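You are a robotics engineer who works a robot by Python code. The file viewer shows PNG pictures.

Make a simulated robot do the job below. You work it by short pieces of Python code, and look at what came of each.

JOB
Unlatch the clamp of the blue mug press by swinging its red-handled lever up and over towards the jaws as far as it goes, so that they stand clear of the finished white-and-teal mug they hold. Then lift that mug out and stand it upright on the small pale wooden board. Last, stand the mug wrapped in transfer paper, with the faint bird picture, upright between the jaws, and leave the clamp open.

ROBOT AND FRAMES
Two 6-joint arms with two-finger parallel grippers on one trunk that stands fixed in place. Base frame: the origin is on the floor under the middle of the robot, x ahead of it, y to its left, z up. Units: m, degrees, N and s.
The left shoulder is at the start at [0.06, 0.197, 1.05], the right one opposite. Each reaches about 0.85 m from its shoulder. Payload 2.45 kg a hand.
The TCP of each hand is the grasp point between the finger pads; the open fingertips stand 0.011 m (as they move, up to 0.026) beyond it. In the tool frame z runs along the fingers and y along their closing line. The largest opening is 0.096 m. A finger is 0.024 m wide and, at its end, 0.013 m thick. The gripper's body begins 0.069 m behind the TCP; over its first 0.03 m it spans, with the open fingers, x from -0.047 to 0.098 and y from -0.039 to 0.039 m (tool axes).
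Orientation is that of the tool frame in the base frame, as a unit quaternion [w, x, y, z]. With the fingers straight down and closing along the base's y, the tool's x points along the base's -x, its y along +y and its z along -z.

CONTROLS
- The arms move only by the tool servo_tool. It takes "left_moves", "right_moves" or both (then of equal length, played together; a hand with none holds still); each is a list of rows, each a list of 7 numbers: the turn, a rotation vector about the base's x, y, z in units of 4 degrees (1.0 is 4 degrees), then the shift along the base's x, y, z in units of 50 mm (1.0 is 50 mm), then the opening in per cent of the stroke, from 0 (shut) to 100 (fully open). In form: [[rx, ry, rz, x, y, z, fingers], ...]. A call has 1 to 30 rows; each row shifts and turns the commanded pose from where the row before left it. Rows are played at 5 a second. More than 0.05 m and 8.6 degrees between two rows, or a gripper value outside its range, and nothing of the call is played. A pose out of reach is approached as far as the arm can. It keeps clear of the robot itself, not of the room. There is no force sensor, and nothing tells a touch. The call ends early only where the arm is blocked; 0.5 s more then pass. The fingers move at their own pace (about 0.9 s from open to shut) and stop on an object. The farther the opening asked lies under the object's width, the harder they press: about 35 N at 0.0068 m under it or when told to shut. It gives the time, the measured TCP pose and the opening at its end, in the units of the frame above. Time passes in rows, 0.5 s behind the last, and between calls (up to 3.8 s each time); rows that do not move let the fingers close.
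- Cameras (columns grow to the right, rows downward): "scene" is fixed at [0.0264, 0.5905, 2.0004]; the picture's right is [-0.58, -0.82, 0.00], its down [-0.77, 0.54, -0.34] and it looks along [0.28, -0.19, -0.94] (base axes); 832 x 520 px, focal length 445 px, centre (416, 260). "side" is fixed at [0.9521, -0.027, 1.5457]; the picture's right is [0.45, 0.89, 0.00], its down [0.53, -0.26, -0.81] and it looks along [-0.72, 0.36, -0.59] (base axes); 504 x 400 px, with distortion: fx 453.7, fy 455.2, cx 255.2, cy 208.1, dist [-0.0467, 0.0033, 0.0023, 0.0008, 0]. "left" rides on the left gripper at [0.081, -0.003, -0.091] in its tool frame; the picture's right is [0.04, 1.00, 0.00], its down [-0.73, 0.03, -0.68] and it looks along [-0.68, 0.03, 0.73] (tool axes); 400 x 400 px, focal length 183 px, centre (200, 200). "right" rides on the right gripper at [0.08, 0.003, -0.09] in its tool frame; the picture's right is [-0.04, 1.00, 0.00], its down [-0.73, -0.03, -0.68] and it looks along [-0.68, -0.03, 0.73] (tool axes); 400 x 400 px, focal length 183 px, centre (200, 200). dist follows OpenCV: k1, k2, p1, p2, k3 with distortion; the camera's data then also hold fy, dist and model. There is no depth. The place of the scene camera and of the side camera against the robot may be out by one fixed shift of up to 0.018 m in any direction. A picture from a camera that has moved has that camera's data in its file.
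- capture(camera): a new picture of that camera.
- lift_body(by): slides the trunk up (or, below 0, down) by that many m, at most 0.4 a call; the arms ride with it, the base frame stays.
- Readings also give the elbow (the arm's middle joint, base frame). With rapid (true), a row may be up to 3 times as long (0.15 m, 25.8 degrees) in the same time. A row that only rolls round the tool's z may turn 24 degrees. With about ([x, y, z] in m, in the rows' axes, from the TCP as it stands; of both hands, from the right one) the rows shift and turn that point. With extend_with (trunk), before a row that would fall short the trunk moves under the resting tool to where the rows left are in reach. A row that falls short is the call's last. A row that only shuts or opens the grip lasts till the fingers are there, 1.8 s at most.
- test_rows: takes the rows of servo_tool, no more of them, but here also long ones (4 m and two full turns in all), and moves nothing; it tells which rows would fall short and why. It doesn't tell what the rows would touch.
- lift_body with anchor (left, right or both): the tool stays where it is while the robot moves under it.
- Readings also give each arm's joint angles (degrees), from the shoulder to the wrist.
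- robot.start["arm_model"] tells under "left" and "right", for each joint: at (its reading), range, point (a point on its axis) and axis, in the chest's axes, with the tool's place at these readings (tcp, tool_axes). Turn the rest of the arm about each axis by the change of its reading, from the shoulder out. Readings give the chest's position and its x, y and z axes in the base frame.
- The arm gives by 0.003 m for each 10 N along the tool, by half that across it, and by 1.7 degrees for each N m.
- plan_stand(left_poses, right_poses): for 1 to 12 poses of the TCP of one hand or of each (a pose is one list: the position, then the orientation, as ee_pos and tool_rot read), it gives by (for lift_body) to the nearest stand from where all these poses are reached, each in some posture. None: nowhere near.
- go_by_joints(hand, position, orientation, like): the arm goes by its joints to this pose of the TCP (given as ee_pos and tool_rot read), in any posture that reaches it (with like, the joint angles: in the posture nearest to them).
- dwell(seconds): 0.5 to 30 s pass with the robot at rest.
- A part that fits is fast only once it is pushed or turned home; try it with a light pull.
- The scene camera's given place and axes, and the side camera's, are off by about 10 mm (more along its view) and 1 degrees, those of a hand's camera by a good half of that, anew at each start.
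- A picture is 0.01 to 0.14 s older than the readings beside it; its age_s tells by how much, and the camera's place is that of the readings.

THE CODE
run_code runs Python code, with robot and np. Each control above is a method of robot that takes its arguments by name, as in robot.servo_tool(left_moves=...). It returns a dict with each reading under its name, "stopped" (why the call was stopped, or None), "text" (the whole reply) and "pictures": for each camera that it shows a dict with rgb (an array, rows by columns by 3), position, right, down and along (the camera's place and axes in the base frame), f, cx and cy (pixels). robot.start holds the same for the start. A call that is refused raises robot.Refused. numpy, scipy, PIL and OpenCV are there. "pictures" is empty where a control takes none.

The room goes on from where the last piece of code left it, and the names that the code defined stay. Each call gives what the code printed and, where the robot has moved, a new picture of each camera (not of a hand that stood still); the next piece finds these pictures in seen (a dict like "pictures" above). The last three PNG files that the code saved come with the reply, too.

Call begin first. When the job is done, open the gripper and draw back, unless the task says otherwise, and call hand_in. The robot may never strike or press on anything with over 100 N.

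Request:
begin()

```text
The code runs in /workdir/runs/start0.
clock: 0.0
left_ee_pos: [0.2804, 0.3954, 1.1987]
left_tool_rot: [0.001, 0.0, 1.0, 0.0]
left_gripper_width: 0.0961
left_joint angles: [15.0, -14.2, 0.0, 94.2, -19.3, 94.2, -17.4]
left_elbow: [0.0139, 0.3011, 1.3676]
right_ee_pos: [0.3707, 0.0134, 1.1988]
right_tool_rot: [-0.001, -0.001, 1.0, -0.001]
right_gripper_width: 0.0961
right_joint angles: [-46.3, 22.8, 0.0, 77.7, -13.7, 94.1, 47.1]
right_elbow: [0.1702, -0.1859, 1.367]
trunk travel left (down, up): [-0.525, 0.065]
chest position: [0.0003, 0.0003, 1.0482]
chest axes: [[1.0, -0.0002, -0.0003], [0.0002, 1.0, 0.0], [0.0003, 0.0, 1.0]]
at 0 s; pictures: scene, right, left, side
```

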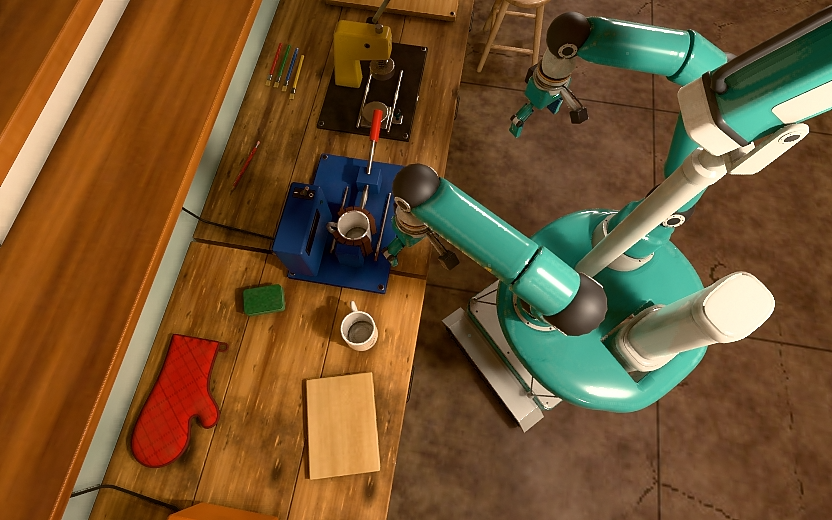

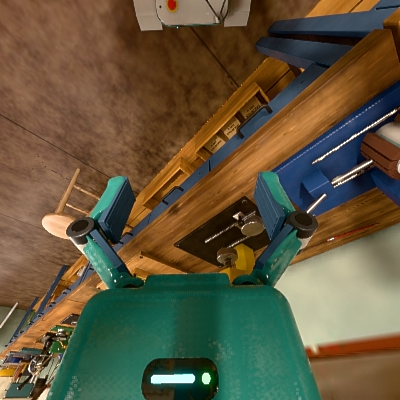

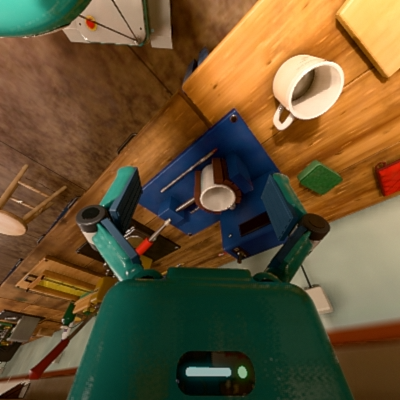

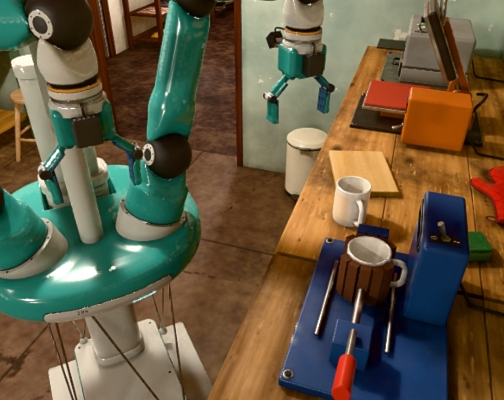

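```python
import cv2, json, os
from PIL import Image
print(robot.start.keys())
for k,v in robot.start.items():
    if k not in('pictures',): print(k, v if k!='text' else '')
P=robot.start['pictures']
for k,p in P.items():
    print(k,{a:b for a,b in p.items() if a!='rgb'}, p['rgb'].shape)
def crop(p,box,s,name):
    im=Image.fromarray(np.asarray(p['rgb']).astype(np.uint8)).crop(box)
    im=im.resize((im.width*s,im.height*s),Image.LANCZOS); im.save(name)
crop(P['scene'],(250,80,450,380),4,'a.png')
crop(P['side'],(260,140,504,400),4,'b.png')
crop(P['left'],(110,40,360,290),4,'c.png')
print(os.getcwd(), os.listdir('.'))
```

```text
dict_keys(['stopped', 'text', 'clock', 'left_ee_pos', 'left_tool_rot', 'left_gripper_width', 'left_joint angles', 'left_elbow', 'right_ee_pos', 'right_tool_rot', 'right_gripper_width', 'right_joint angles', 'right_elbow', 'trunk travel left (down, up)', 'chest position', 'chest axes', 'pictures', 'arm_model'])
stopped None
text 
clock 0.0
left_ee_pos [0.2804, 0.3954, 1.1987]
left_tool_rot [0.001, 0.0, 1.0, 0.0]
left_gripper_width 0.0961
left_joint angles [15.0, -14.2, 0.0, 94.2, -19.3, 94.2, -17.4]
left_elbow [0.0139, 0.3011, 1.3676]
right_ee_pos [0.3707, 0.0134, 1.1988]
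right_tool_rot [-0.001, -0.001, 1.0, -0.001]
right_gripper_width 0.0961
right_joint angles [-46.3, 22.8, 0.0, 77.7, -13.7, 94.1, 47.1]
right_elbow [0.1702, -0.1859, 1.367]
trunk travel left (down, up) [-0.525, 0.065]
chest position [0.0003, 0.0003, 1.0482]
chest axes [[1.0, -0.0002, -0.0003], [0.0002, 1.0, 0.0], [0.0003, 0.0, 1.0]]
arm_model {'left': {'at': [15.0, -14.18, 0.0, 94.19, -19.33, 94.2, -17.42], 'range': [[-129.0, 129.0], [-84.0, 118.0], [0.0, 0.0], [2.0, 147.0], [-164.0, 164.0], [-115.0, 115.0], [-172.0, 172.0]], 'point': [[0.0597, 0.1429, -0.147], [0.0597, 0.1972, 0.0015], [0.0359, 0.2246, 0.0952], [0.0136, 0.2999, 0.3188], [0.0944, 0.3376, 0.3591], [0.2789, 0.3956, 0.3739], [0.2791, 0.3956, 0.3039]], 'axis': [[-0.0003, 0.3429, 0.9394], [-0.2586, 0.9074, -0.3313], [0.0, 0.0, 0.0], [-0.2586, 0.9074, -0.3313], [-0.9513, -0.2989, -0.076], [-0.2997, 0.954, -0.0013], [-0.003, 0.0005, 1.0]], 'slides': [False, False, False, False, False, False, False], 'tcp': [0.2796, 0.3955, 0.1523], 'tool_axes': [[-1.0, -0.0002, -0.003], [-0.0002, 1.0, -0.0005], [0.003, -0.0005, -1.0]]}, 'right': {'at': [-46.3, 22.82, 0.0, 77.74, -13.73, 94.1, 47.09], 'range': [[-129.0, 129.0], [-84.0, 118.0], [0.0, 0.0], [2.0, 147.0], [-164.0, 164.0], [-115.0, 115.0], [-172.0, 172.0]], 'point': [[0.0597, -0.143, -0.147], [0.0597, -0.1972, 0.0015], [0.0866, -0.2025, 0.0981], [0.1719, -0.1879, 0.3188], [0.2384, -0.1288, 0.3597], [0.3701, 0.0129, 0.3736], [0.3701, 0.0129, 0.3036]], 'axis': [[0.0003, 0.3429, -0.9394], [-0.723, 0.649, 0.2367], [0.0, 0.0, 0.0], [-0.723, 0.649, 0.2367], [0.6792, 0.7304, 0.0717], [-0.7323, 0.681, 0.0], [0.0002, 0.0002, -1.0]], 'slides': [False, False, False, False, False, False, False], 'tcp': [0.3701, 0.0129, 0.152], 'tool_axes': [[-1.0, 0.0002, -0.0002], [0.0002, 1.0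, 0.0002], [0.0002, 0.0002, -1.0]]}}
scene {'position': array([0.0264, 0.5905, 2.0004]), 'right': array([-0.5755, -0.8178,  0.    ]), 'down': array([-0.7702,  0.542 , -0.3363]), 'along': array([ 0.275 , -0.1935, -0.9418]), 'f': 445.4, 'cx': 416.0, 'cy': 260.0, 'age_s': 0.097} (520, 832, 3)
right {'position': array([0.2908, 0.0156, 1.2892]), 'right': array([4.010e-02, 9.992e-01, 6.000e-04]), 'down': array([ 0.7342, -0.0298,  0.6783]), 'along': array([ 0.6778, -0.0268, -0.7348]), 'f': 182.6, 'cx': 200.0, 'cy': 200.0, 'age_s': 0.051} (400, 400, 3)
left {'position': array([0.199 , 0.3925, 1.2897]), 'right': array([-4.030e-02,  9.992e-01, -4.000e-04]), 'down': array([0.7323, 0.0299, 0.6804]), 'along': array([ 0.6799,  0.0271, -0.7329]), 'f': 182.6, 'cx': 200.0, 'cy': 200.0, 'age_s': 0.047} (400, 400, 3)
side {'position': array([ 0.9521, -0.027 ,  1.5457]), 'right': array([0.4467, 0.8947, 0.    ]), 'down': array([ 0.5256, -0.2624, -0.8092]), 'along': array([-0.724 ,  0.3615, -0.5875]), 'f': 453.7, 'cx': 255.2, 'cy': 208.1, 'fy': 455.2, 'dist': array([-0.0467,  0.0033,  0.0023,  0.0008,  0.    ]), 'model': 'radial', 'age_s': 0.088} (400, 504, 3)
/workdir/runs/start0 ['now.json', '.link', '.new', 'a.png', '.mark', 'c.png', '.shown', 'printed.txt', 'pics', 'b.png']
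at 0 s; pictures: a.png, b.png, c.png
```

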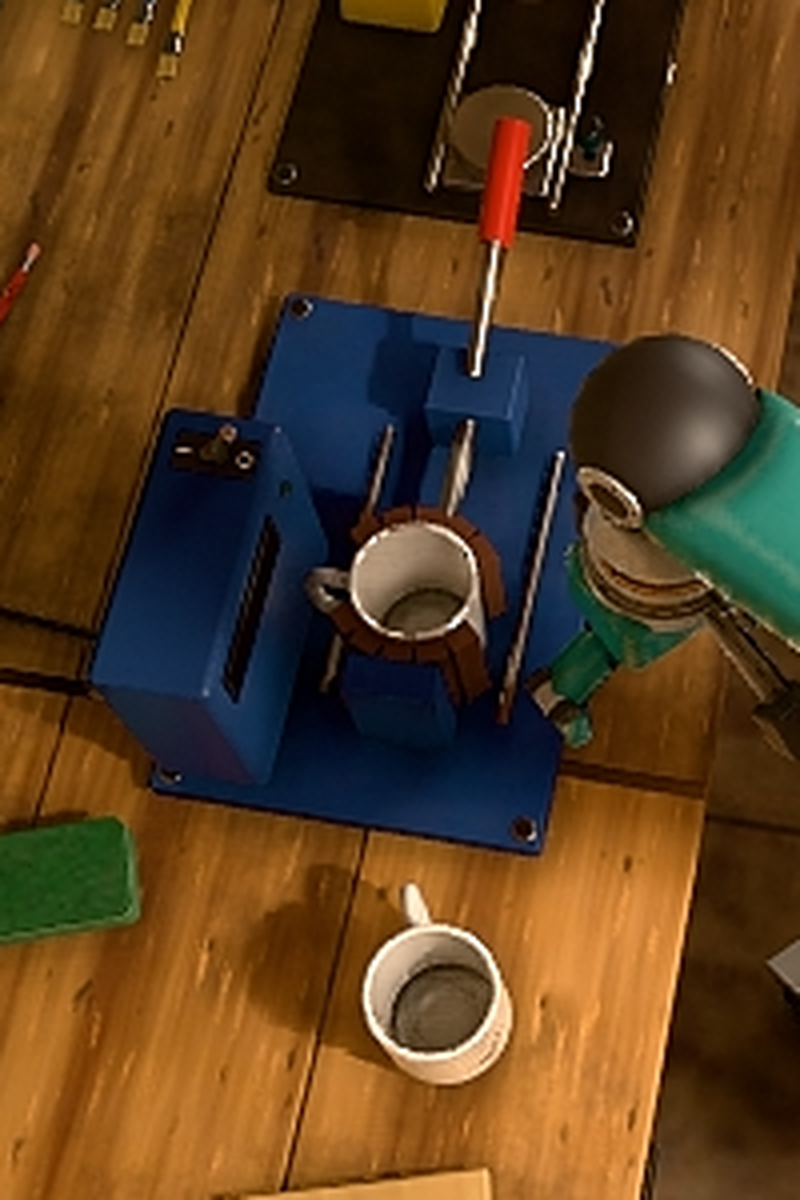

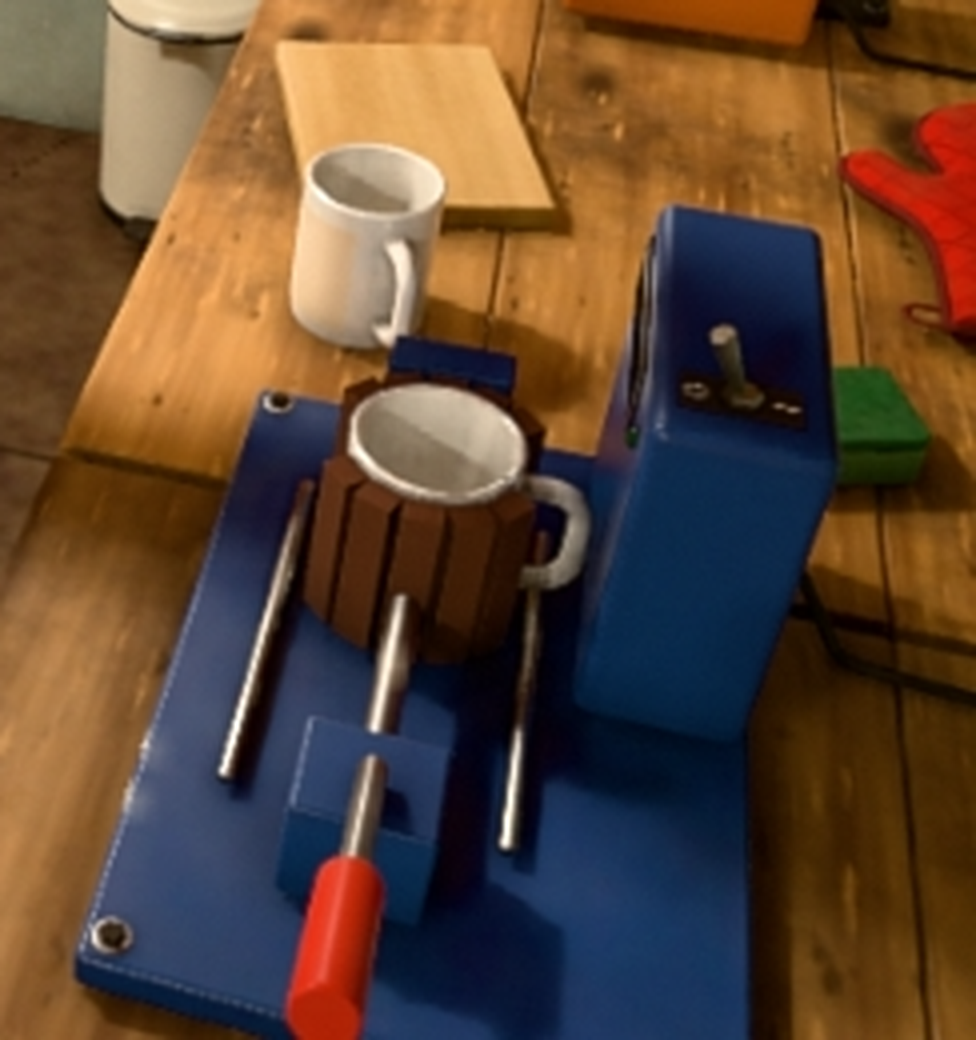

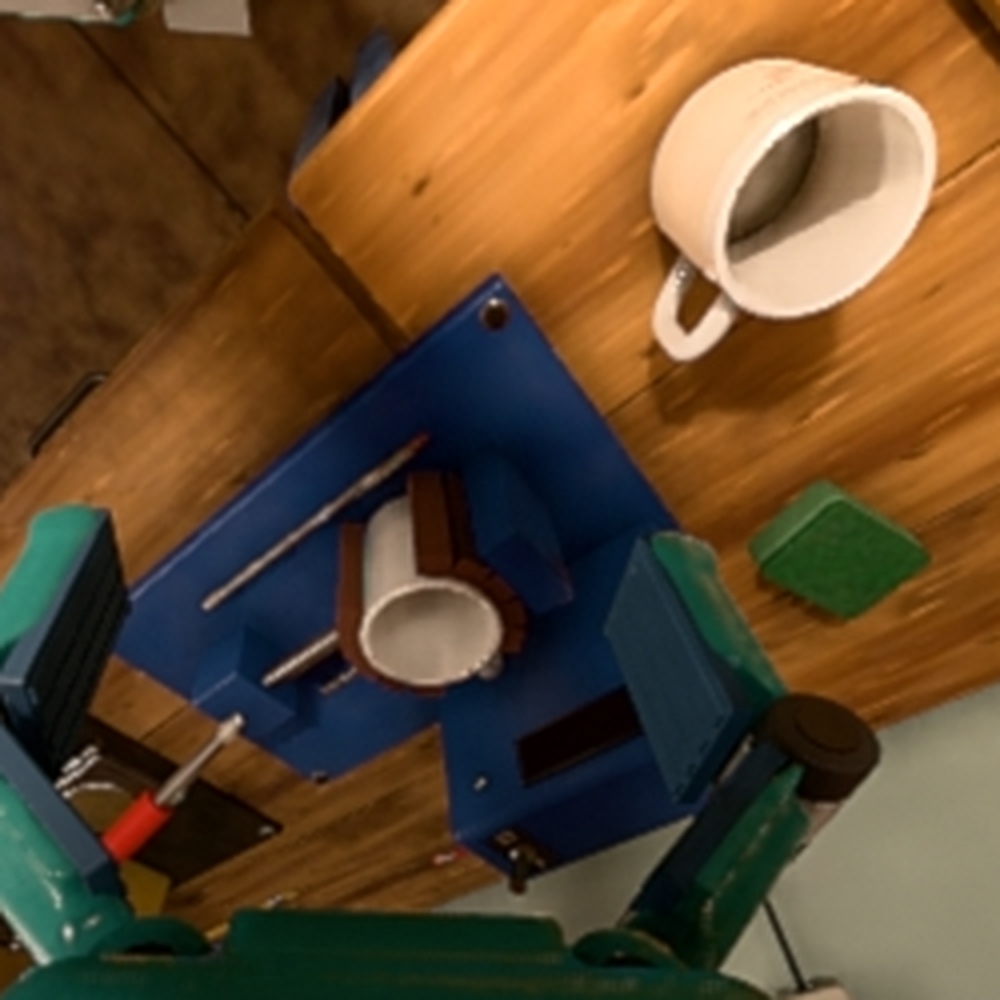

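```python
from scipy.spatial.transform import Rotation as Rot
np.set_printoptions(precision=4,suppress=True,linewidth=160)
def ray(p,uv):
    u,v=uv
    if 'dist' in p and p['dist'] is not None:
        K=np.array([[p['f'],0,p['cx']],[0,p.get('fy',p['f']),p['cy']],[0,0,1]])
        x,y=cv2.undistortPoints(np.array([[[u,v]]],float),K,np.array(p['dist'],float))[0,0]
    else:
        x=(u-p['cx'])/p['f']; y=(v-p['cy'])/p['f']
    d=np.array(p['right'])*x+np.array(p['down'])*y+np.array(p['along'])
    return np.array(p['position'],float), d/np.linalg.norm(d)
def proj(p,X):
    X=np.atleast_2d(X)-np.array(p['position'])
    z=X@np.array(p['along']); x=X@np.array(p['right'])/z; y=X@np.array(p['down'])/z
    if 'dist' in p and p['dist'] is not None:
        k1,k2,p1,p2,k3=p['dist']; r2=x*x+y*y; c=1+k1*r2+k2*r2*r2+k3*r2**3
        x,y=x*c+2*p1*x*y+p2*(r2+2*x*x), y*c+p1*(r2+2*y*y)+2*p2*x*y
    return np.stack([p['cx']+p['f']*x,p['cy']+p.get('fy',p['f'])*y],1)
def tri(obs):
    A=np.zeros((3,3));b=np.zeros(3);R=[]
    for p,uv in obs:
        o,d=ray(p,uv);M=np.eye(3)-np.outer(d,d);A+=M;b+=M@o;R.append((o,M))
    X=np.linalg.solve(A,b)
    return X,np.array([np.linalg.norm(M@(X-o)) for o,M in R])
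def onz(p,uv,z):
    o,d=ray(p,uv); return o+d*(z-o[2])/d[2]
A=lambda u,v:(P['scene'],(250+u/4,80+v/4))
B=lambda u,v:(P['side'],(260+u/4,140+v/4))
C=lambda u,v:(P['left'],(110+u/4,40+v/4))
pts={'mug1 rim':[A(414,580),B(438,441),C(431,632)],
'mug2 rim':[A(433,987),B(376,180),C(828,200)],
'bolt near-left':[A(524,828),B(278,402),C(493,313)],
'lever root':[A(474,372),B(374,762),C(236,722)],
'red start':[A(496,240),B(349,868),C(155,805)],
'red end':[A(513,125),B(325,1015)],
'rail near R':[A(561,455),B(227,775),C(207,606)],
'rail near L':[A(503,720),B(307,484),C(425,440)],
'switch':[A(227,433),B(724,333),C(518,884)],
'bolt farR':[A(301,306),C(319,777)],
'board c1':[(P['scene'],(372,372)),B(555,208)],
'board c2':[(P['scene'],(380,470)),B(277,43)],
}
for k,o in pts.items(): print(k,*tri(o))
print(tri([(P['scene'],(306,379)),B(555,208)]),tri([(P['scene'],(310,479)),B(490,46)]))
```

```text
mug1 rim [0.4807 0.4495 0.9849] [0.0096 0.004  0.0073]
mug2 rim [0.2633 0.5791 0.9671] [0.0084 0.0039 0.0049]
bolt near-left [0.3347 0.472  0.892 ] [0.0101 0.005  0.0054]
lever root [0.5997 0.3289 0.9543] [0.0113 0.0032 0.0097]
red start [0.6552 0.271  0.9886] [0.0117 0.0032 0.0105]
red end [0.7118 0.2232 1.0158] [0.0065 0.0065]
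rail near R [0.5415 0.3029 0.897 ] [0.0105 0.0037 0.0073]
rail near L [0.4034 0.4429 0.899 ] [0.0094 0.005  0.0048]
switch [0.5725 0.5022 1.0911] [0.009  0.0054 0.0097]
bolt farR [0.7884 0.3813 0.8519] [0.006 0.006]
board c1 [0.2227 0.6661 0.9044] [0.0697 0.0697]
board c2 [-0.0197  0.7145  0.8862] [0.0069 0.0069]
(array([0.2492, 0.7497, 0.8899]), array([0.0073, 0.0073])) (array([0.056 , 0.8542, 0.8879]), array([0.0064, 0.0064]))
at 0 s; pictures: none, as the robot has not moved
```

```python
for z in (1.3,1.4,1.5,1.6):
    print(z,onz(P['scene'],(262,0),z),onz(P['scene'],(180,205),z),onz(P['scene'],(55,520),z))
print('wall foot',onz(P['scene'],(280,0),.875),onz(P['scene'],(193,240),.875),onz(P['scene'],(90,520),.875))
print('table edge',onz(P['scene'],(474,0),.875),onz(P['scene'],(425,280),.875),onz(P['scene'],(390,520),.875))
for z in (1.0,1.1,1.2): print('yellow',z,onz(P['scene'],(340,22),z),onz(P['scene'],(390,55),z))
S=dict(robot.start)
def upd(r):
    for k,v in r.items():
        if k not in('pictures','text'): S[k]=v
    return r
def q2R(q): return Rot.from_quat([q[1],q[2],q[3],q[0]])
def R2q(R):
    x,y,z,w=R.as_quat(); return [w,x,y,z]
R0=Rot.from_matrix(np.diag([-1.,1,-1]))
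def Rt(psi,tilt=0,roll=0):
    # psi: azimuth the camera looks to; tilt>0: fingers lean forward (towards psi)
    return Rot.from_euler('z',psi,degrees=True)*Rot.from_euler('y',-tilt,degrees=True)*Rot.from_euler('x',roll,degrees=True)*R0
def pose(h): return np.array(S[h+'_ee_pos'],float), q2R(S[h+'_tool_rot'])
G={'left':100,'right':100}
def mkrows(h,wps,step=0.03,ang=6,g=None,start=None):
    p,R=pose(h) if start is None else start; rows=[]
    g=G[h] if g is None else g
    for tp,tR in wps:
        tp=np.array(tp,float); tR=R if tR is None else tR
        rv=(tR*R.inv()).as_rotvec(degrees=True); d=tp-p
        n=max(1,int(np.ceil(max(np.linalg.norm(d)/step,np.linalg.norm(rv)/ang)-1e-9)))
        rows+=[list(map(float,[*(rv/n/4),*(d/n/0.05),g]))]*n
        p,R=tp,tR
    return rows
def play(h,rows,**kw):
    for i in range(0,len(rows),30):
        r=upd(robot.servo_tool(**{h+'_moves':rows[i:i+30]},**kw))
        if r['stopped']: print('STOPPED',r['stopped']); break
    return r
def st(h):
    p,R=pose(h); print(h,'t',S['clock'],'p',p,'z',R.as_matrix()[:,2],'y',R.as_matrix()[:,1],'w',S[h+'_gripper_width'],'j',S[h+'_joint angles'],'chest',S['chest position'][2])
def move(h,p,R=None,step=0.03,ang=6,g=None,show=True):
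    if g is not None: G[h]=g
    r=play(h,mkrows(h,[(p,R)],step,ang))
    if show: st(h)
    return r
def grip(h,g,n=1):
    G[h]=g; r=play(h,[[0,0,0,0,0,0,g]]*n); st(h); return r
def test(h,wps,step=0.03,ang=6,start=None):
    r=robot.test_rows(**{h+'_moves':mkrows(h,wps,step,ang,start=start)}); print(r['text']); return r
V={}
def cap(cam,name=None):
    r=robot.capture(camera=cam); p=r['pictures'][cam]
    if cam in('left','right'): p['tcp']=pose(cam)
    if name: V[name]=p
    return p
def big(p,name,s=2.5,box=None):
    im=Image.fromarray(np.asarray(p['rgb']).astype(np.uint8))
    if box: im=im.crop(box)
    im.resize((int(im.width*s),int(im.height*s)),Image.LANCZOS).save(name)
V['L0']=P['left'];V['L0']['tcp']=pose('left');V['R0']=P['right'];V['R0']['tcp']=pose('right')
r=test('left',[((0.47,0.36,1.2),Rt(45,-20)),((0.6,0.25,1.2),Rt(45,-20))])
print(r.keys())
```

```text
1.3 [0.8941 0.3771 1.3   ] [0.5516 0.725  1.3   ] [0.206 1.074 1.3  ]
1.4 [0.7702 0.4076 1.4   ] [0.4766 0.7058 1.4   ] [0.1804 1.005  1.4   ]
1.5 [0.6463 0.438  1.5   ] [0.4016 0.6866 1.5   ] [0.1547 0.936  1.5   ]
1.6 [0.5225 0.4685 1.6   ] [0.3266 0.6674 1.6   ] [0.1291 0.8669 1.6   ]
wall foot [1.3855 0.1977 0.875 ] [0.7523 0.8232 0.875 ] [0.2703 1.3039 0.875 ]
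table edge [ 1.0071 -0.34    0.875 ] [0.2955 0.3721 0.875 ] [-0.113   0.7592  0.875 ]
yellow 1.0 [1.0565 0.1395 1.    ] [0.8693 0.0881 1.    ]
yellow 1.1 [0.9536 0.1846 1.1   ] [0.785  0.1383 1.1   ]
yellow 1.2 [0.8506 0.2297 1.2   ] [0.7008 0.1886 1.2   ]
left hand would fall short: row 8, 9, 10, 11, 12, 13, 14, 15 (row 8: joint 5 at its end (1 is at the shoulder); short by 0.024 m and 6.0 degrees; no clear posture reaches the last pose from here; with extend_with the robot looks for a place from which the rows are in reach)
dict_keys(['stopped', 'text', 'left hand would fall short', 'pictures'])
at 0 s; pictures: scene, side
```

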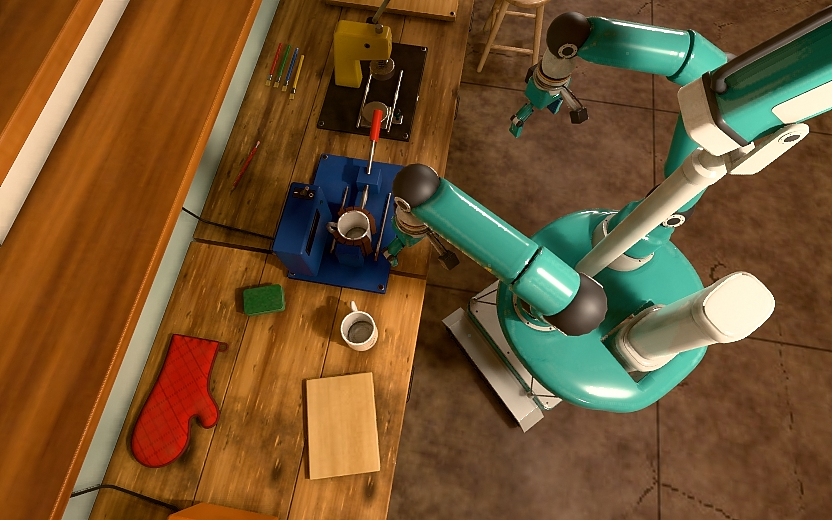

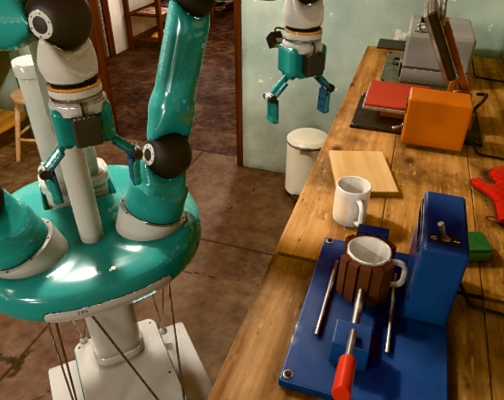

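```python
r=test('left',[((0.40,0.38,1.16),Rt(45)),((0.56,0.22,1.16),Rt(45))])
move('left',(0.40,0.38,1.16),Rt(45)); big(cap('left','L1'),'a.png')
move('left',(0.56,0.22,1.16),Rt(45)); big(cap('left','L2'),'b.png')
```

```text
every row is in reach
left t 2.9 p [0.4009 0.3797 1.1618] z [ 0.0026 -0.0011 -1.    ] y [-0.7061  0.7081 -0.0026] w 0.0961 j [9.6, 4.3, 0.0, 83.6, -19.7, 88.6, 35.2] chest 1.0482
left t 5.0 p [0.5597 0.2199 1.1572] z [-0.0018 -0.0008 -1.    ] y [-0.7048  0.7094  0.0008] w 0.0961 j [-10.5, 37.3, 0.0, 45.0, -20.1, 100.9, 52.1] chest 1.0482
at 5 s; pictures: scene, left, side, a.png, b.png
```

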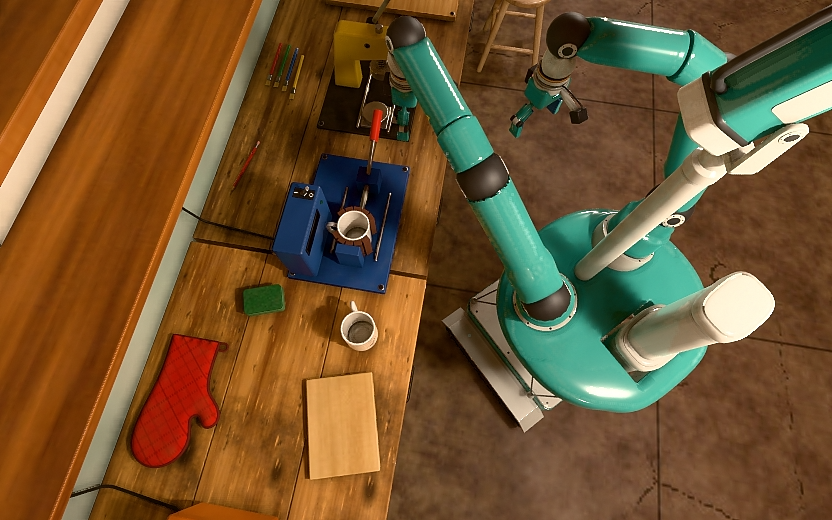

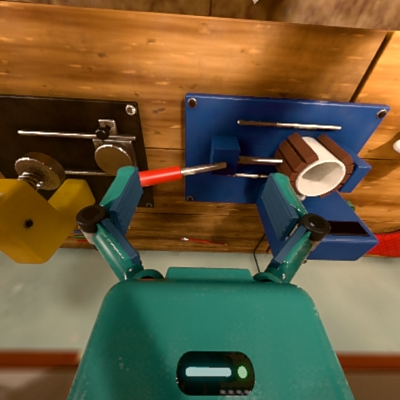

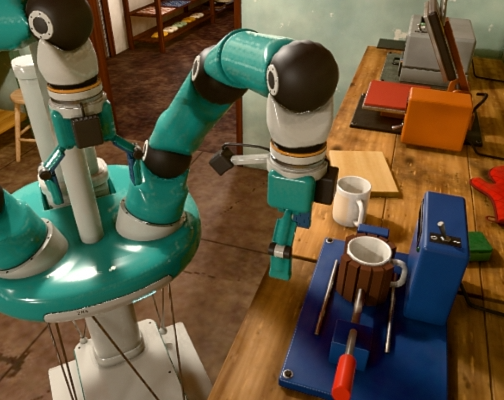

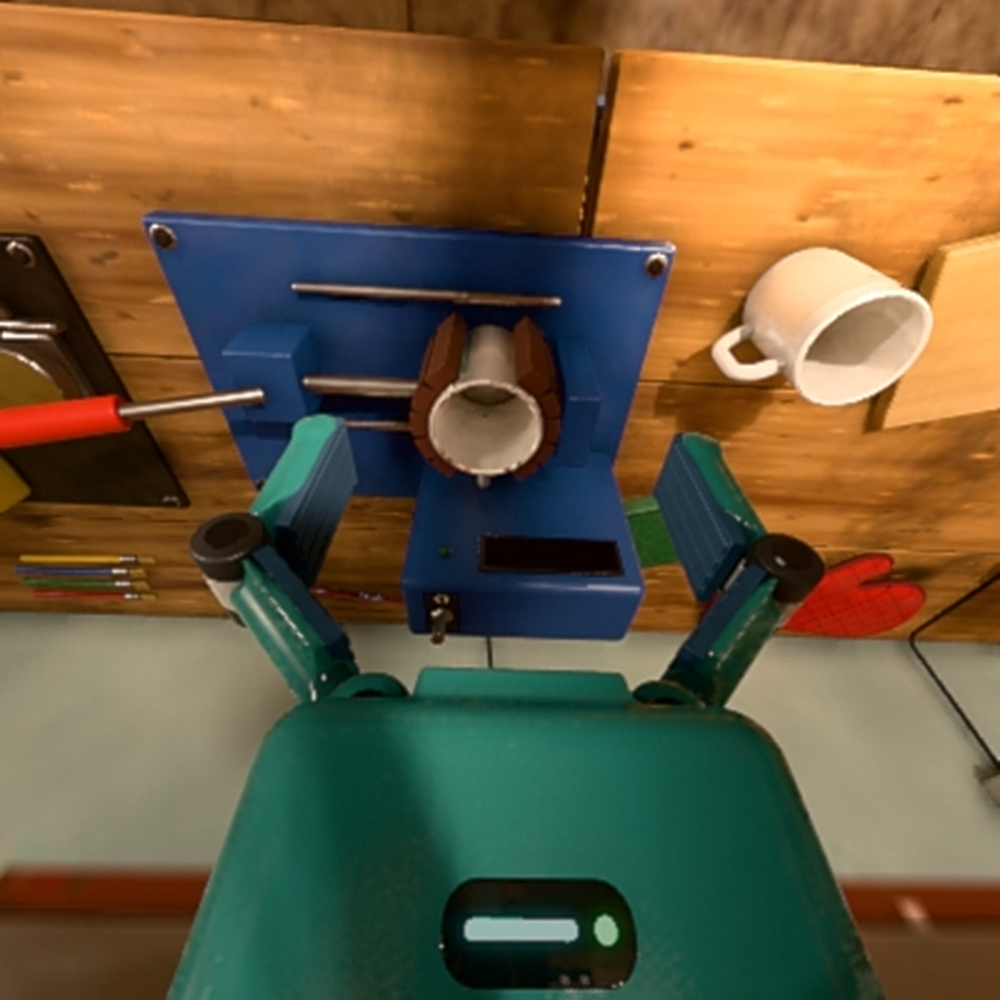

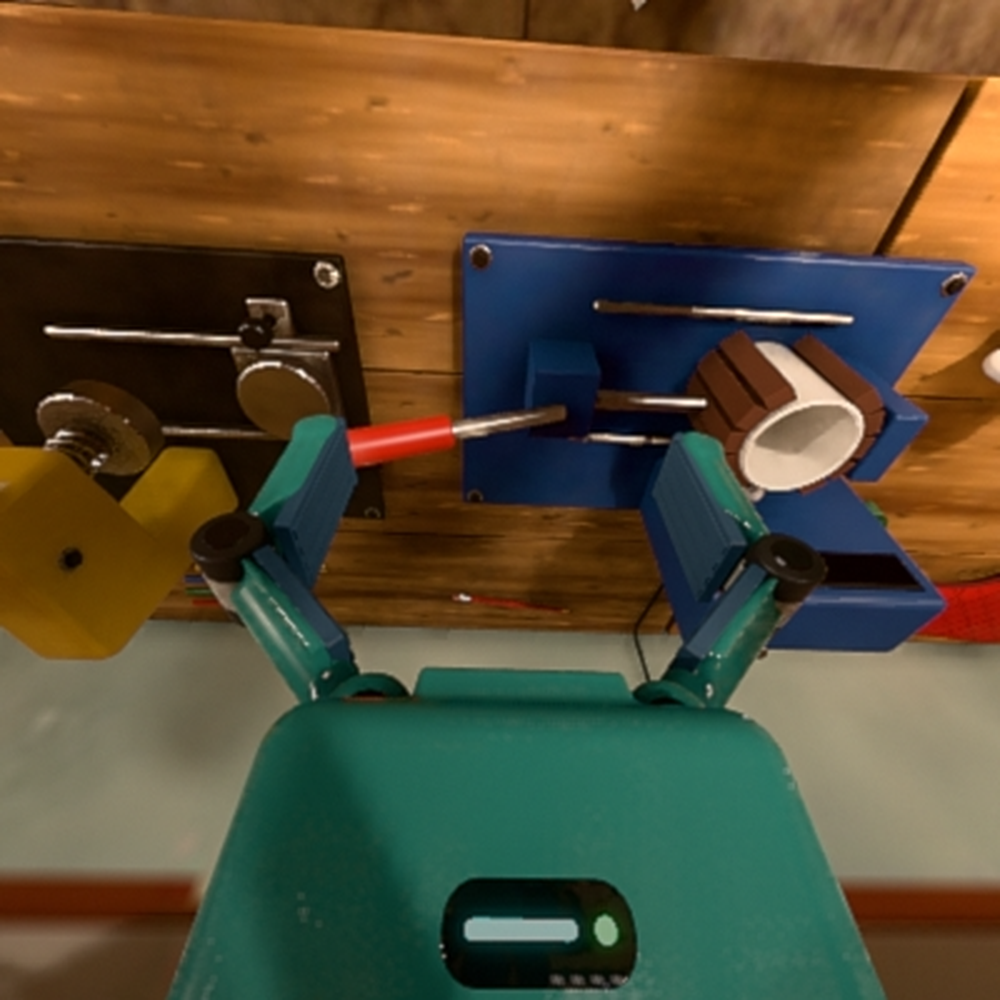

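```python
r=upd(robot.lift_body(by=0.06)); st('left'); st('right')
move('left',(0.55,0.28,1.16),Rt(-45)); big(cap('left','L3'),'a.png')
move('left',(0.44,0.40,1.13),Rt(-45)); big(cap('left','L4'),'b.png')
move('left',(0.52,0.33,1.15),Rt(120)); big(cap('left','L5'),'c.png')
```

```text
left t 6.3 p [0.5607 0.2202 1.2178] z [-0.0018 -0.0008 -1.    ] y [-0.7048  0.7094  0.0008] w 0.0961 j [-10.4, 37.2, 0.0, 45.2, -20.1, 100.7, 52.1] chest 1.1095
right t 6.3 p [0.3731 0.0125 1.2573] z [-0.002 -0.002 -1.   ] y [-0.     1.    -0.002] w 0.0961 j [-46.2, 22.9, 0.0, 77.9, -13.7, 93.9, 47.1] chest 1.1095
left t 9.7 p [0.5516 0.28   1.1586] z [-0.0008 -0.0018 -1.    ] y [ 0.7043  0.7099 -0.0018] w 0.0961 j [-1.7, 31.4, 0.0, 62.3, -20.0, 87.2, -41.8] chest 1.1095
left t 11.4 p [0.4371 0.3991 1.1289] z [ 0.0018 -0.0008 -1.    ] y [0.7061 0.7081 0.0008] w 0.0961 j [15.9, 12.3, 0.0, 89.5, -20.0, 73.5, -56.0] chest 1.1095
left t 17.3 p [0.5214 0.3292 1.1522] z [-0.0045  0.0003 -1.    ] y [-0.866  -0.5     0.0037] w 0.0961 j [4.2, 25.4, 0.0, 70.1, -20.0, 83.6, 117.9] chest 1.1095
at 17 s; pictures: scene, right, left, side, a.png, b.png, c.png
```

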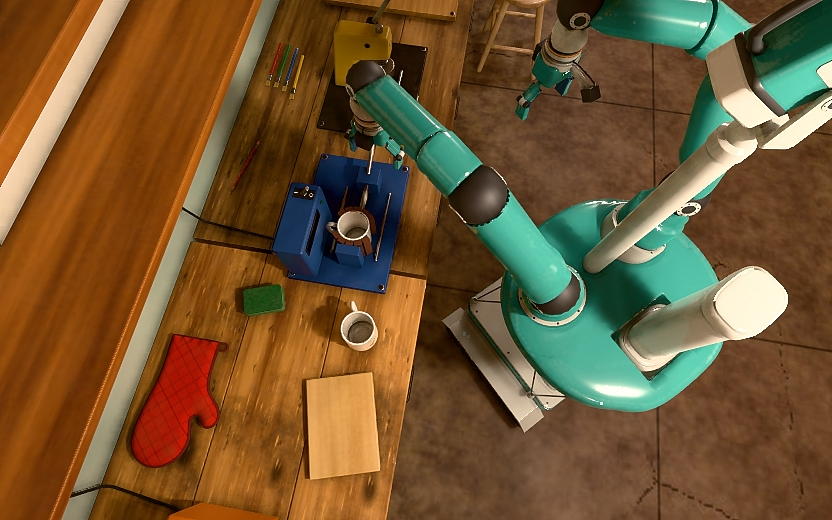

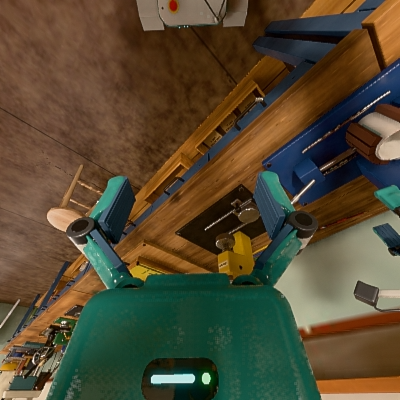

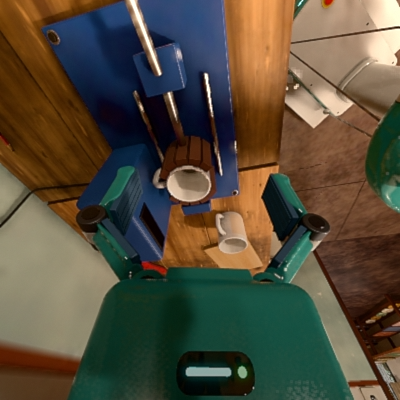

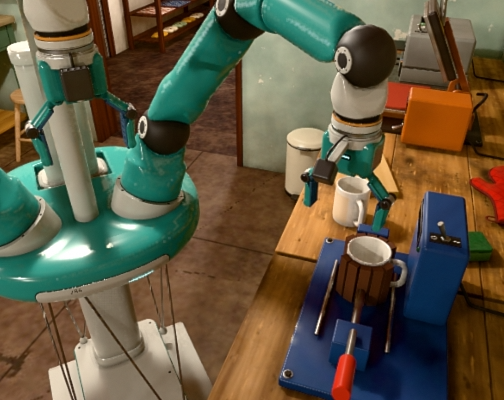

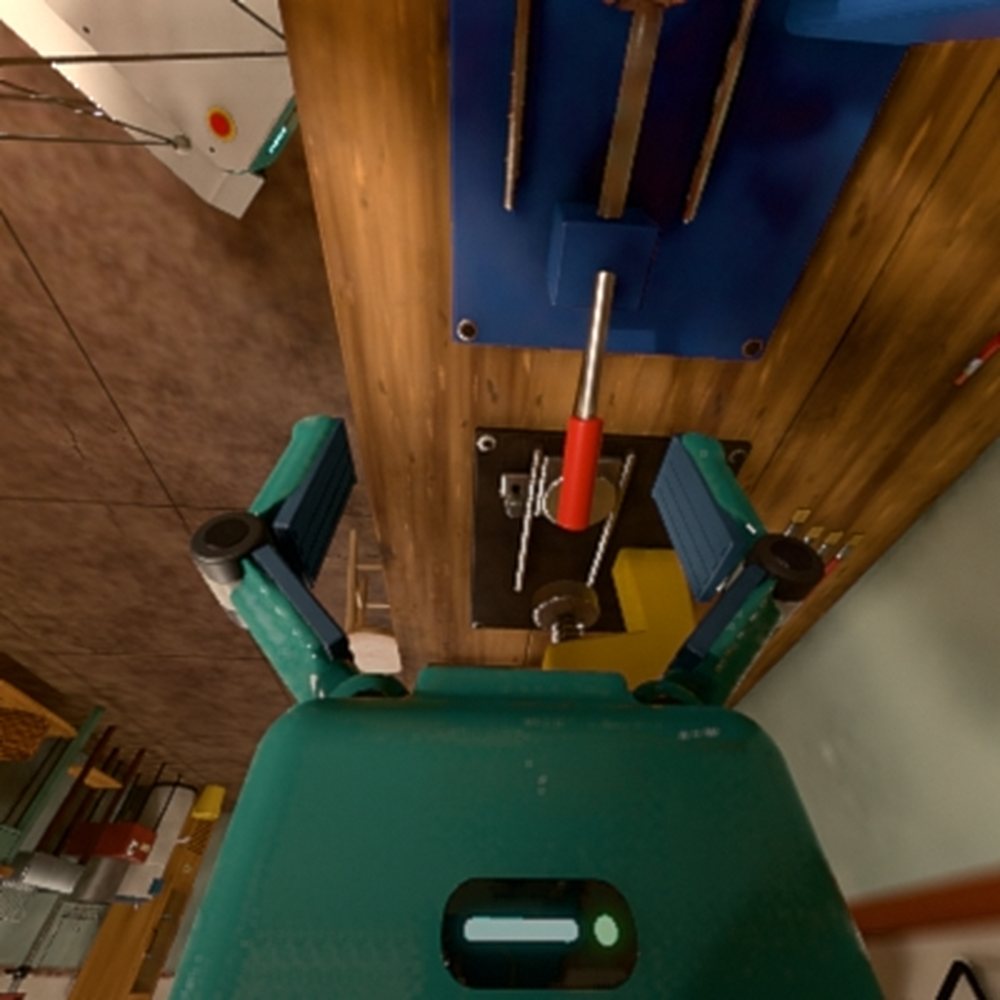

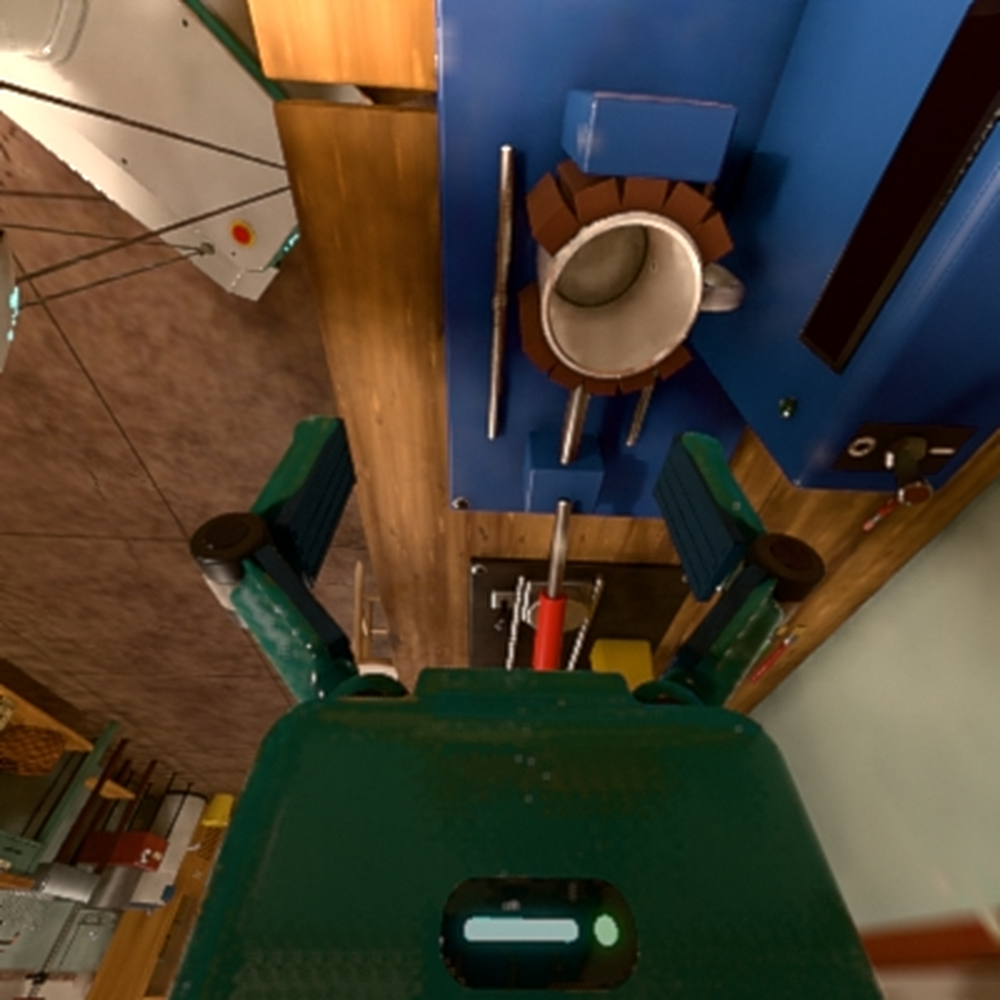

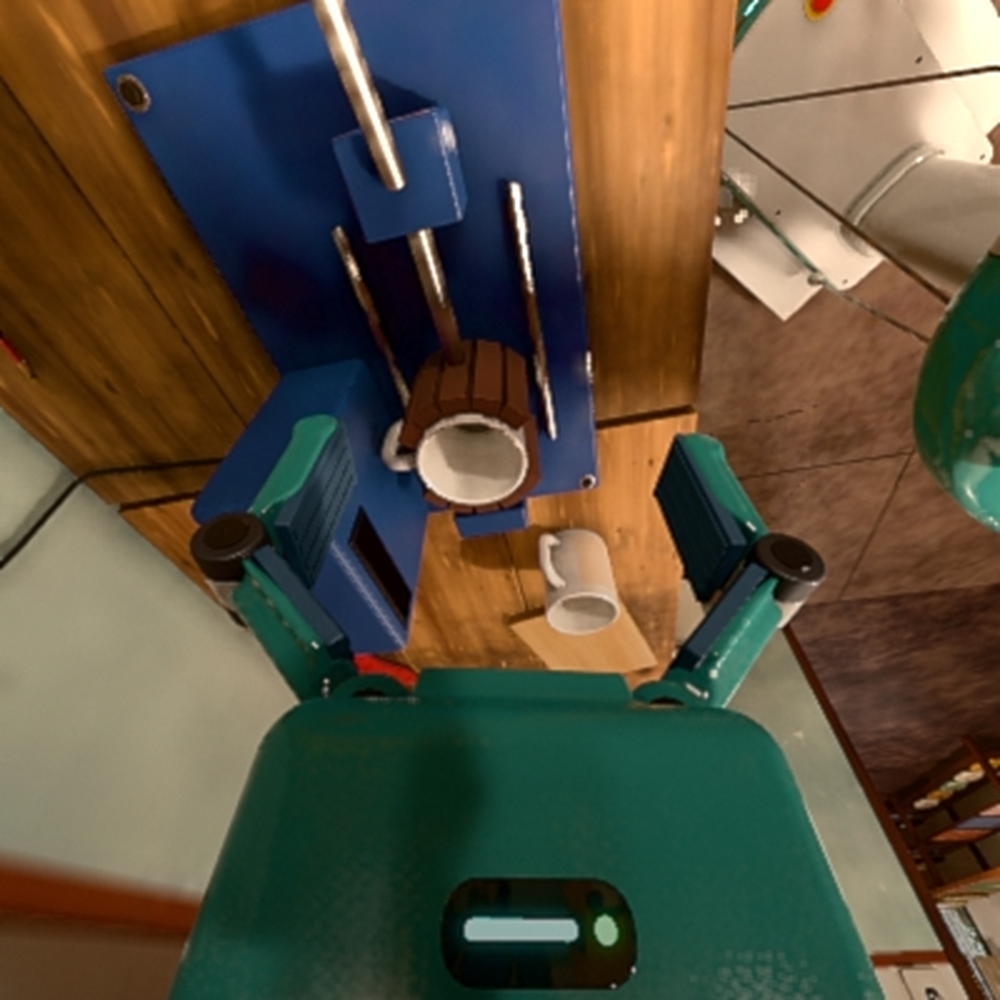

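```python
from scipy.optimize import least_squares
V['sc']=P['scene'];V['sd']=P['side']
def a_(u,v): return ('sc',(250+u/4,80+v/4))
def b_(u,v): return ('sd',(260+u/4,140+v/4))
def c_(u,v): return ('L0',(110+u/4,40+v/4))
def l_(n,u,v): return ('L%d'%n,(u/2.5,v/2.5))
F={
'boltNL':[c_(493,313),l_(1,657,265),l_(2,954,285),l_(5,588,482),a_(524,828),b_(278,402)],
'boltNR':[l_(1,163,237),l_(2,481,257),l_(3,466,330),l_(4,461,503),b_(111,935)],
'boltFR':[c_(319,777),l_(2,476,496),l_(3,753,348),l_(5,133,93),a_(301,306)],
'railNR':[c_(205,607),l_(1,293,288),l_(2,595,305),l_(3,509,209),l_(4,492,437),l_(5,514,184),a_(561,453),b_(227,777)],
'railNL':[c_(427,438),l_(1,560,302),l_(2,852,320),l_(4,507,148),l_(5,553,438),a_(503,722),b_(307,482)],
'railFR':[l_(3,688,221),l_(4,630,444),l_(5,338,229),b_(509,848),a_(390,428)],
'bbNL':[l_(1,19,253),l_(2,326,273),l_(3,486,442),l_(4,478,570),a_(623,224)],
'bbFL':[l_(1,171,500),l_(2,373,513),l_(3,737,456),a_(286,174)],
'root':[c_(238,720),l_(1,263,397),l_(2,565,412),l_(3,606,273),l_(4,565,503),l_(5,397,187),a_(474,374),b_(374,762)],
'red0':[c_(155,805),l_(1,120,412),l_(2,452,430),l_(3,587,420),l_(4,554,597),a_(496,240),b_(349,872)],
'red1':[l_(3,573,520),a_(513,125),b_(325,1015)],
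'rim1':[c_(431,632),l_(1,486,426),l_(2,802,445),l_(4,622,294),l_(5,472,460),a_(414,580),b_(438,441)],
'rim2':[c_(828,200),l_(1,862,345),l_(5,583,613),a_(433,987),b_(376,180)],
'led':[c_(480,783),l_(1,445,551),l_(4,788,407),a_(286,488),b_(632,437)],
'sw':[c_(518,884),l_(1,437,637),l_(4,915,494),a_(227,433),b_(724,333)],
}
def corr(p,x):
    q=dict(p); M=np.stack([p['right'],p['down'],p['along']],1)
    U,_,Vt=np.linalg.svd(M);M=U@Vt
    M2=M@Rot.from_rotvec(x[:3]).as_matrix()
    q['position']=np.array(p['position'])+M@x[3:6]
    q['right'],q['down'],q['along']=M2.T
    return q
def camid(n): return 0 if n[0]=='L' else 1 if n.startswith('sc') else 2 if n.startswith('sd') else 3
def BA(F):
    names=list(F); X0=np.array([tri([(V[n],uv) for n,uv in F[k]])[0] for k in names])
    def res(x):
        cs=x[:24].reshape(4,6); X=x[24:].reshape(-1,3); W={n:corr(V[n],cs[camid(n)]) for n in V}
        r=[]
        for k,Xk in zip(names,X):
            w=0.4 if k.startswith('rim') or k=='red1' else 1
            for n,uv in F[k]: r+=list(w*(proj(W[n],Xk)[0]-uv)/0.6)
        for i,s in enumerate((0.6,1,1,0.6)):
            r+=list(cs[i,:3]/np.radians(s))+list(cs[i,3:]/(0.01*s*(1.3 if i in(1,2) else 1)))
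        return np.array(r)
    s=least_squares(res,np.r_[np.zeros(24),X0.ravel()],loss='soft_l1',x_scale=0.01)
    cs=s.x[:24].reshape(4,6); X=dict(zip(names,s.x[24:].reshape(-1,3)))
    print(np.c_[np.degrees(cs[:,:3]),cs[:,3:]*1000])
    for k in names: print(k,X[k],[round(float(np.linalg.norm(proj(corr(V[n],cs[camid(n)]),X[k])[0]-uv)),1) for n,uv in F[k]])
    return cs,X
CS,X=BA(F)
```

```text
[[-0.4551  0.6977 -0.7724 -4.6241 -0.5977 -8.2917]
 [ 0.1388  0.3906 -0.1749  9.5463  3.5037 -0.3009]
 [ 0.7281 -0.0603 -0.06    0.2079 10.9296 13.2326]
 [ 0.     -0.     -0.      0.     -0.      0.    ]]
boltNL [0.3292 0.466  0.8954] [0.5, 0.3, 0.3, 0.5, 0.1, 0.2]
boltNR [0.5797 0.217  0.8961] [0.6, 0.5, 0.3, 0.4, 0.2]
boltFR [0.744  0.3827 0.8972] [0.4, 0.1, 0.7, 0.2, 0.4]
railNR [0.5375 0.2974 0.9029] [0.1, 0.9, 0.4, 0.2, 0.4, 0.7, 0.3, 0.3]
railNL [0.3966 0.4372 0.9039] [0.6, 0.3, 0.3, 0.2, 0.2, 0.7, 0.3]
railFR [0.6215 0.3829 0.9029] [0.8, 0.3, 0.6, 0.2, 0.1]
bbNL [0.6765 0.1485 0.8872] [0.4, 0.2, 0.6, 0.4, 0.2]
bbFL [0.8561 0.3294 0.8868] [0.7, 0.3, 0.2, 0.2]
root [0.5938 0.326  0.9584] [0.6, 0.7, 0.4, 0.4, 0.4, 0.3, 0.2, 0.4]
red0 [0.6513 0.2668 0.9924] [0.5, 0.6, 0.9, 0.9, 0.4, 0.1, 0.4]
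red1 [0.7046 0.2162 1.0167] [0.2, 0.3, 0.0]
rim1 [0.4742 0.4451 0.9858] [0.5, 1.6, 0.7, 1.8, 1.0, 1.3, 0.5]
rim2 [0.2546 0.5742 0.966 ] [1.6, 1.6, 0.2, 2.6, 0.9]
led [0.5504 0.4801 1.0345] [0.6, 0.4, 0.3, 0.2, 0.4]
sw [0.5669 0.496  1.0937] [1.0, 0.4, 0.2, 0.2, 0.5]
at 17 s; pictures: none, as the robot has not moved
```

```python
PSI=-44.8
av=np.array([np.cos(np.radians(PSI)),np.sin(np.radians(PSI)),0]); hv=np.array([-av[1],av[0],0]); zv=np.array([0,0,1.])
O=np.array([0.4742,0.4451,0])
def W(a,h,z): return O+a*av+h*hv+z*zv
def toP(X): d=np.array(X)-O; return np.array([d@av,d@hv,d[2]])
def cv(n): return corr(V[n],CS[camid(n)])
def T(obs):
    X,e=tri([(cv(n),uv) for n,uv in obs]); return toP(X),e
for k in X: print(k,toP(X[k]))
print('block top')
print(T([l_(3,563,223),l_(5,464,219),l_(2,596,374),l_(1,293,354),b_(308,718)]))
print(T([l_(3,657,226),l_(5,368,242),b_(455,742)]))
print(T([l_(5,436,108),l_(2,528,374),l_(1,222,351),b_(288,812)]))
print(T([l_(5,333,140),l_(3,640,308),b_(437,845)]))
PIV=np.array([0.170,-0.0005,0.958])
def arc(th,r=0.135): return W(PIV[0]+r*np.cos(np.radians(th)),PIV[1],PIV[2]+r*np.sin(np.radians(th)))
for t in (10,20,30):
    print(t); test('left',[(arc(20.5)+[0,0,0.1],Rt(PSI,t)),(arc(20.5),None)]+[(arc(th),None) for th in range(35,140,15)],step=0.05,ang=20)
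```

```text
boltNL [-0.1176 -0.0874  0.8954]
boltNR [ 0.2356 -0.0875  0.8961]
boltFR [0.2354 0.1458 0.8972]
railNR [ 0.149  -0.0602  0.9029]
railNL [-0.0495 -0.0602  0.9039]
railFR [0.1483 0.0596 0.9029]
bbNL [ 0.3525 -0.0678  0.8872]
bbFL [0.3525 0.187  0.8868]
root [ 0.1687 -0.0002  0.9584]
red0 [ 0.2513 -0.0017  0.9924]
red1 [ 0.3248 -0.0001  1.0167]
rim1 [ 0.     -0.      0.9858]
rim2 [-0.2468 -0.0631  0.966 ]
led [0.0294 0.0785 1.0345]
sw [0.0299 0.1015 1.0937]
block top
(array([ 0.1457, -0.0288,  0.9468]), array([0.0003, 0.0016, 0.0035, 0.002 , 0.0013]))
(array([0.144 , 0.0278, 0.9507]), array([0.0017, 0.0015, 0.0019]))
(array([ 0.1957, -0.0277,  0.9476]), array([0.0016, 0.004 , 0.002 , 0.0013]))
(array([0.1925, 0.0289, 0.9466]), array([0.0014, 0.0014, 0.0003]))
10
left hand would fall short: row 9 (row 9: the arm is stretched; short by 0.019 m and 15.0 degrees; another posture of the arm reaches the last pose; with extend_with the robot looks for a place from which the rows are in reach)
20
every row is in reach
30
every row is in reach
at 17 s; pictures: scene, side
```

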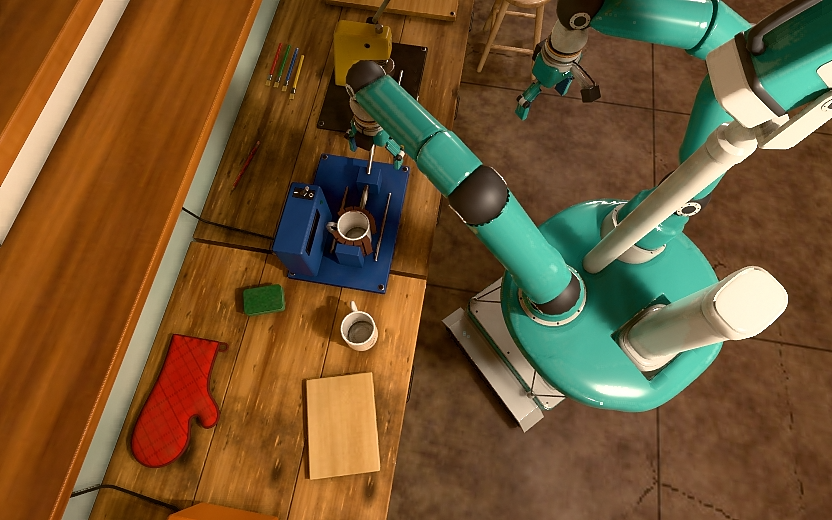

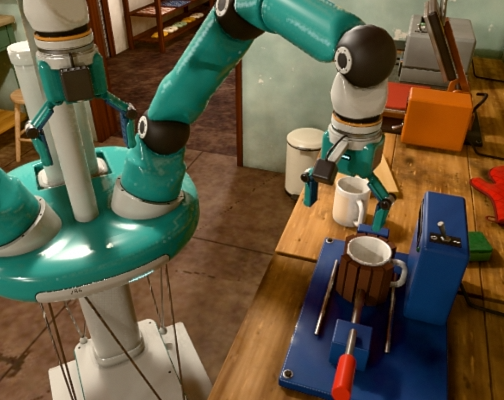

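```python
test('right',[(W(0.24,-0.26,1.06),Rt(45,40))])
move('left',W(0.2,0,1.15),Rt(PSI,20),ang=8,g=60)
move('right',W(0.24,-0.26,1.06),Rt(45,40))
zt=Rt(PSI,20).as_matrix()[:,2]
move('left',arc(20.5)-0.07*zt,Rt(PSI,20))
def overlay(name,pts,fn,s=2.5,box=None,lines=[]):
    p=cv(name); im=Image.fromarray(np.asarray(p['rgb']).astype(np.uint8))
    if box is None: box=(0,0,im.width,im.height)
    im=im.crop(box); im=np.array(im.resize((int(im.width*s),int(im.height*s)),Image.LANCZOS))
    f=lambda Q:(proj(p,np.array(Q))-box[:2])*s
    if len(pts):
        for u,v in f(pts): cv2.circle(im,(int(round(u)),int(round(v))),3,(0,255,0),-1)
    for L in lines: cv2.polylines(im,[np.round(f(L)).astype(np.int32)],False,(255,0,255),1,cv2.LINE_AA)
    Image.fromarray(im).save(fn)
cap('left','L6');cap('right','R1')
pts=[X['root'],X['red0'],X['red1'],arc(20.5)]
overlay('L6',pts+[pose('left')[0]],'a.png');overlay('R1',pts,'b.png')
```

```text
every row is in reach
left t 21.8 p [0.6171 0.3034 1.1497] z [ 0.233  -0.2401 -0.9424] y [ 0.7103  0.7039 -0.0037] w 0.0577 j [7.2, 35.5, 0.0, 53.9, -4.1, 76.4, -54.3] chest 1.1095
right t 24.9 p [0.4602 0.0936 1.0641] z [ 0.4489  0.4547 -0.7692] y [-0.7082  0.706   0.0041] w 0.0961 j [-36.5, 28.9, 0.0, 119.5, -63.8, 8.8, 48.2] chest 1.1095
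left t 26.3 p [0.6677 0.2533 1.0705] z [ 0.2444 -0.2484 -0.9373] y [ 0.7081  0.7061 -0.0025] w 0.0577 j [4.8, 46.3, 0.0, 52.2, -4.2, 66.8, -51.2] chest 1.109
at 26 s; pictures: scene, right, left, side, a.png, b.png
```

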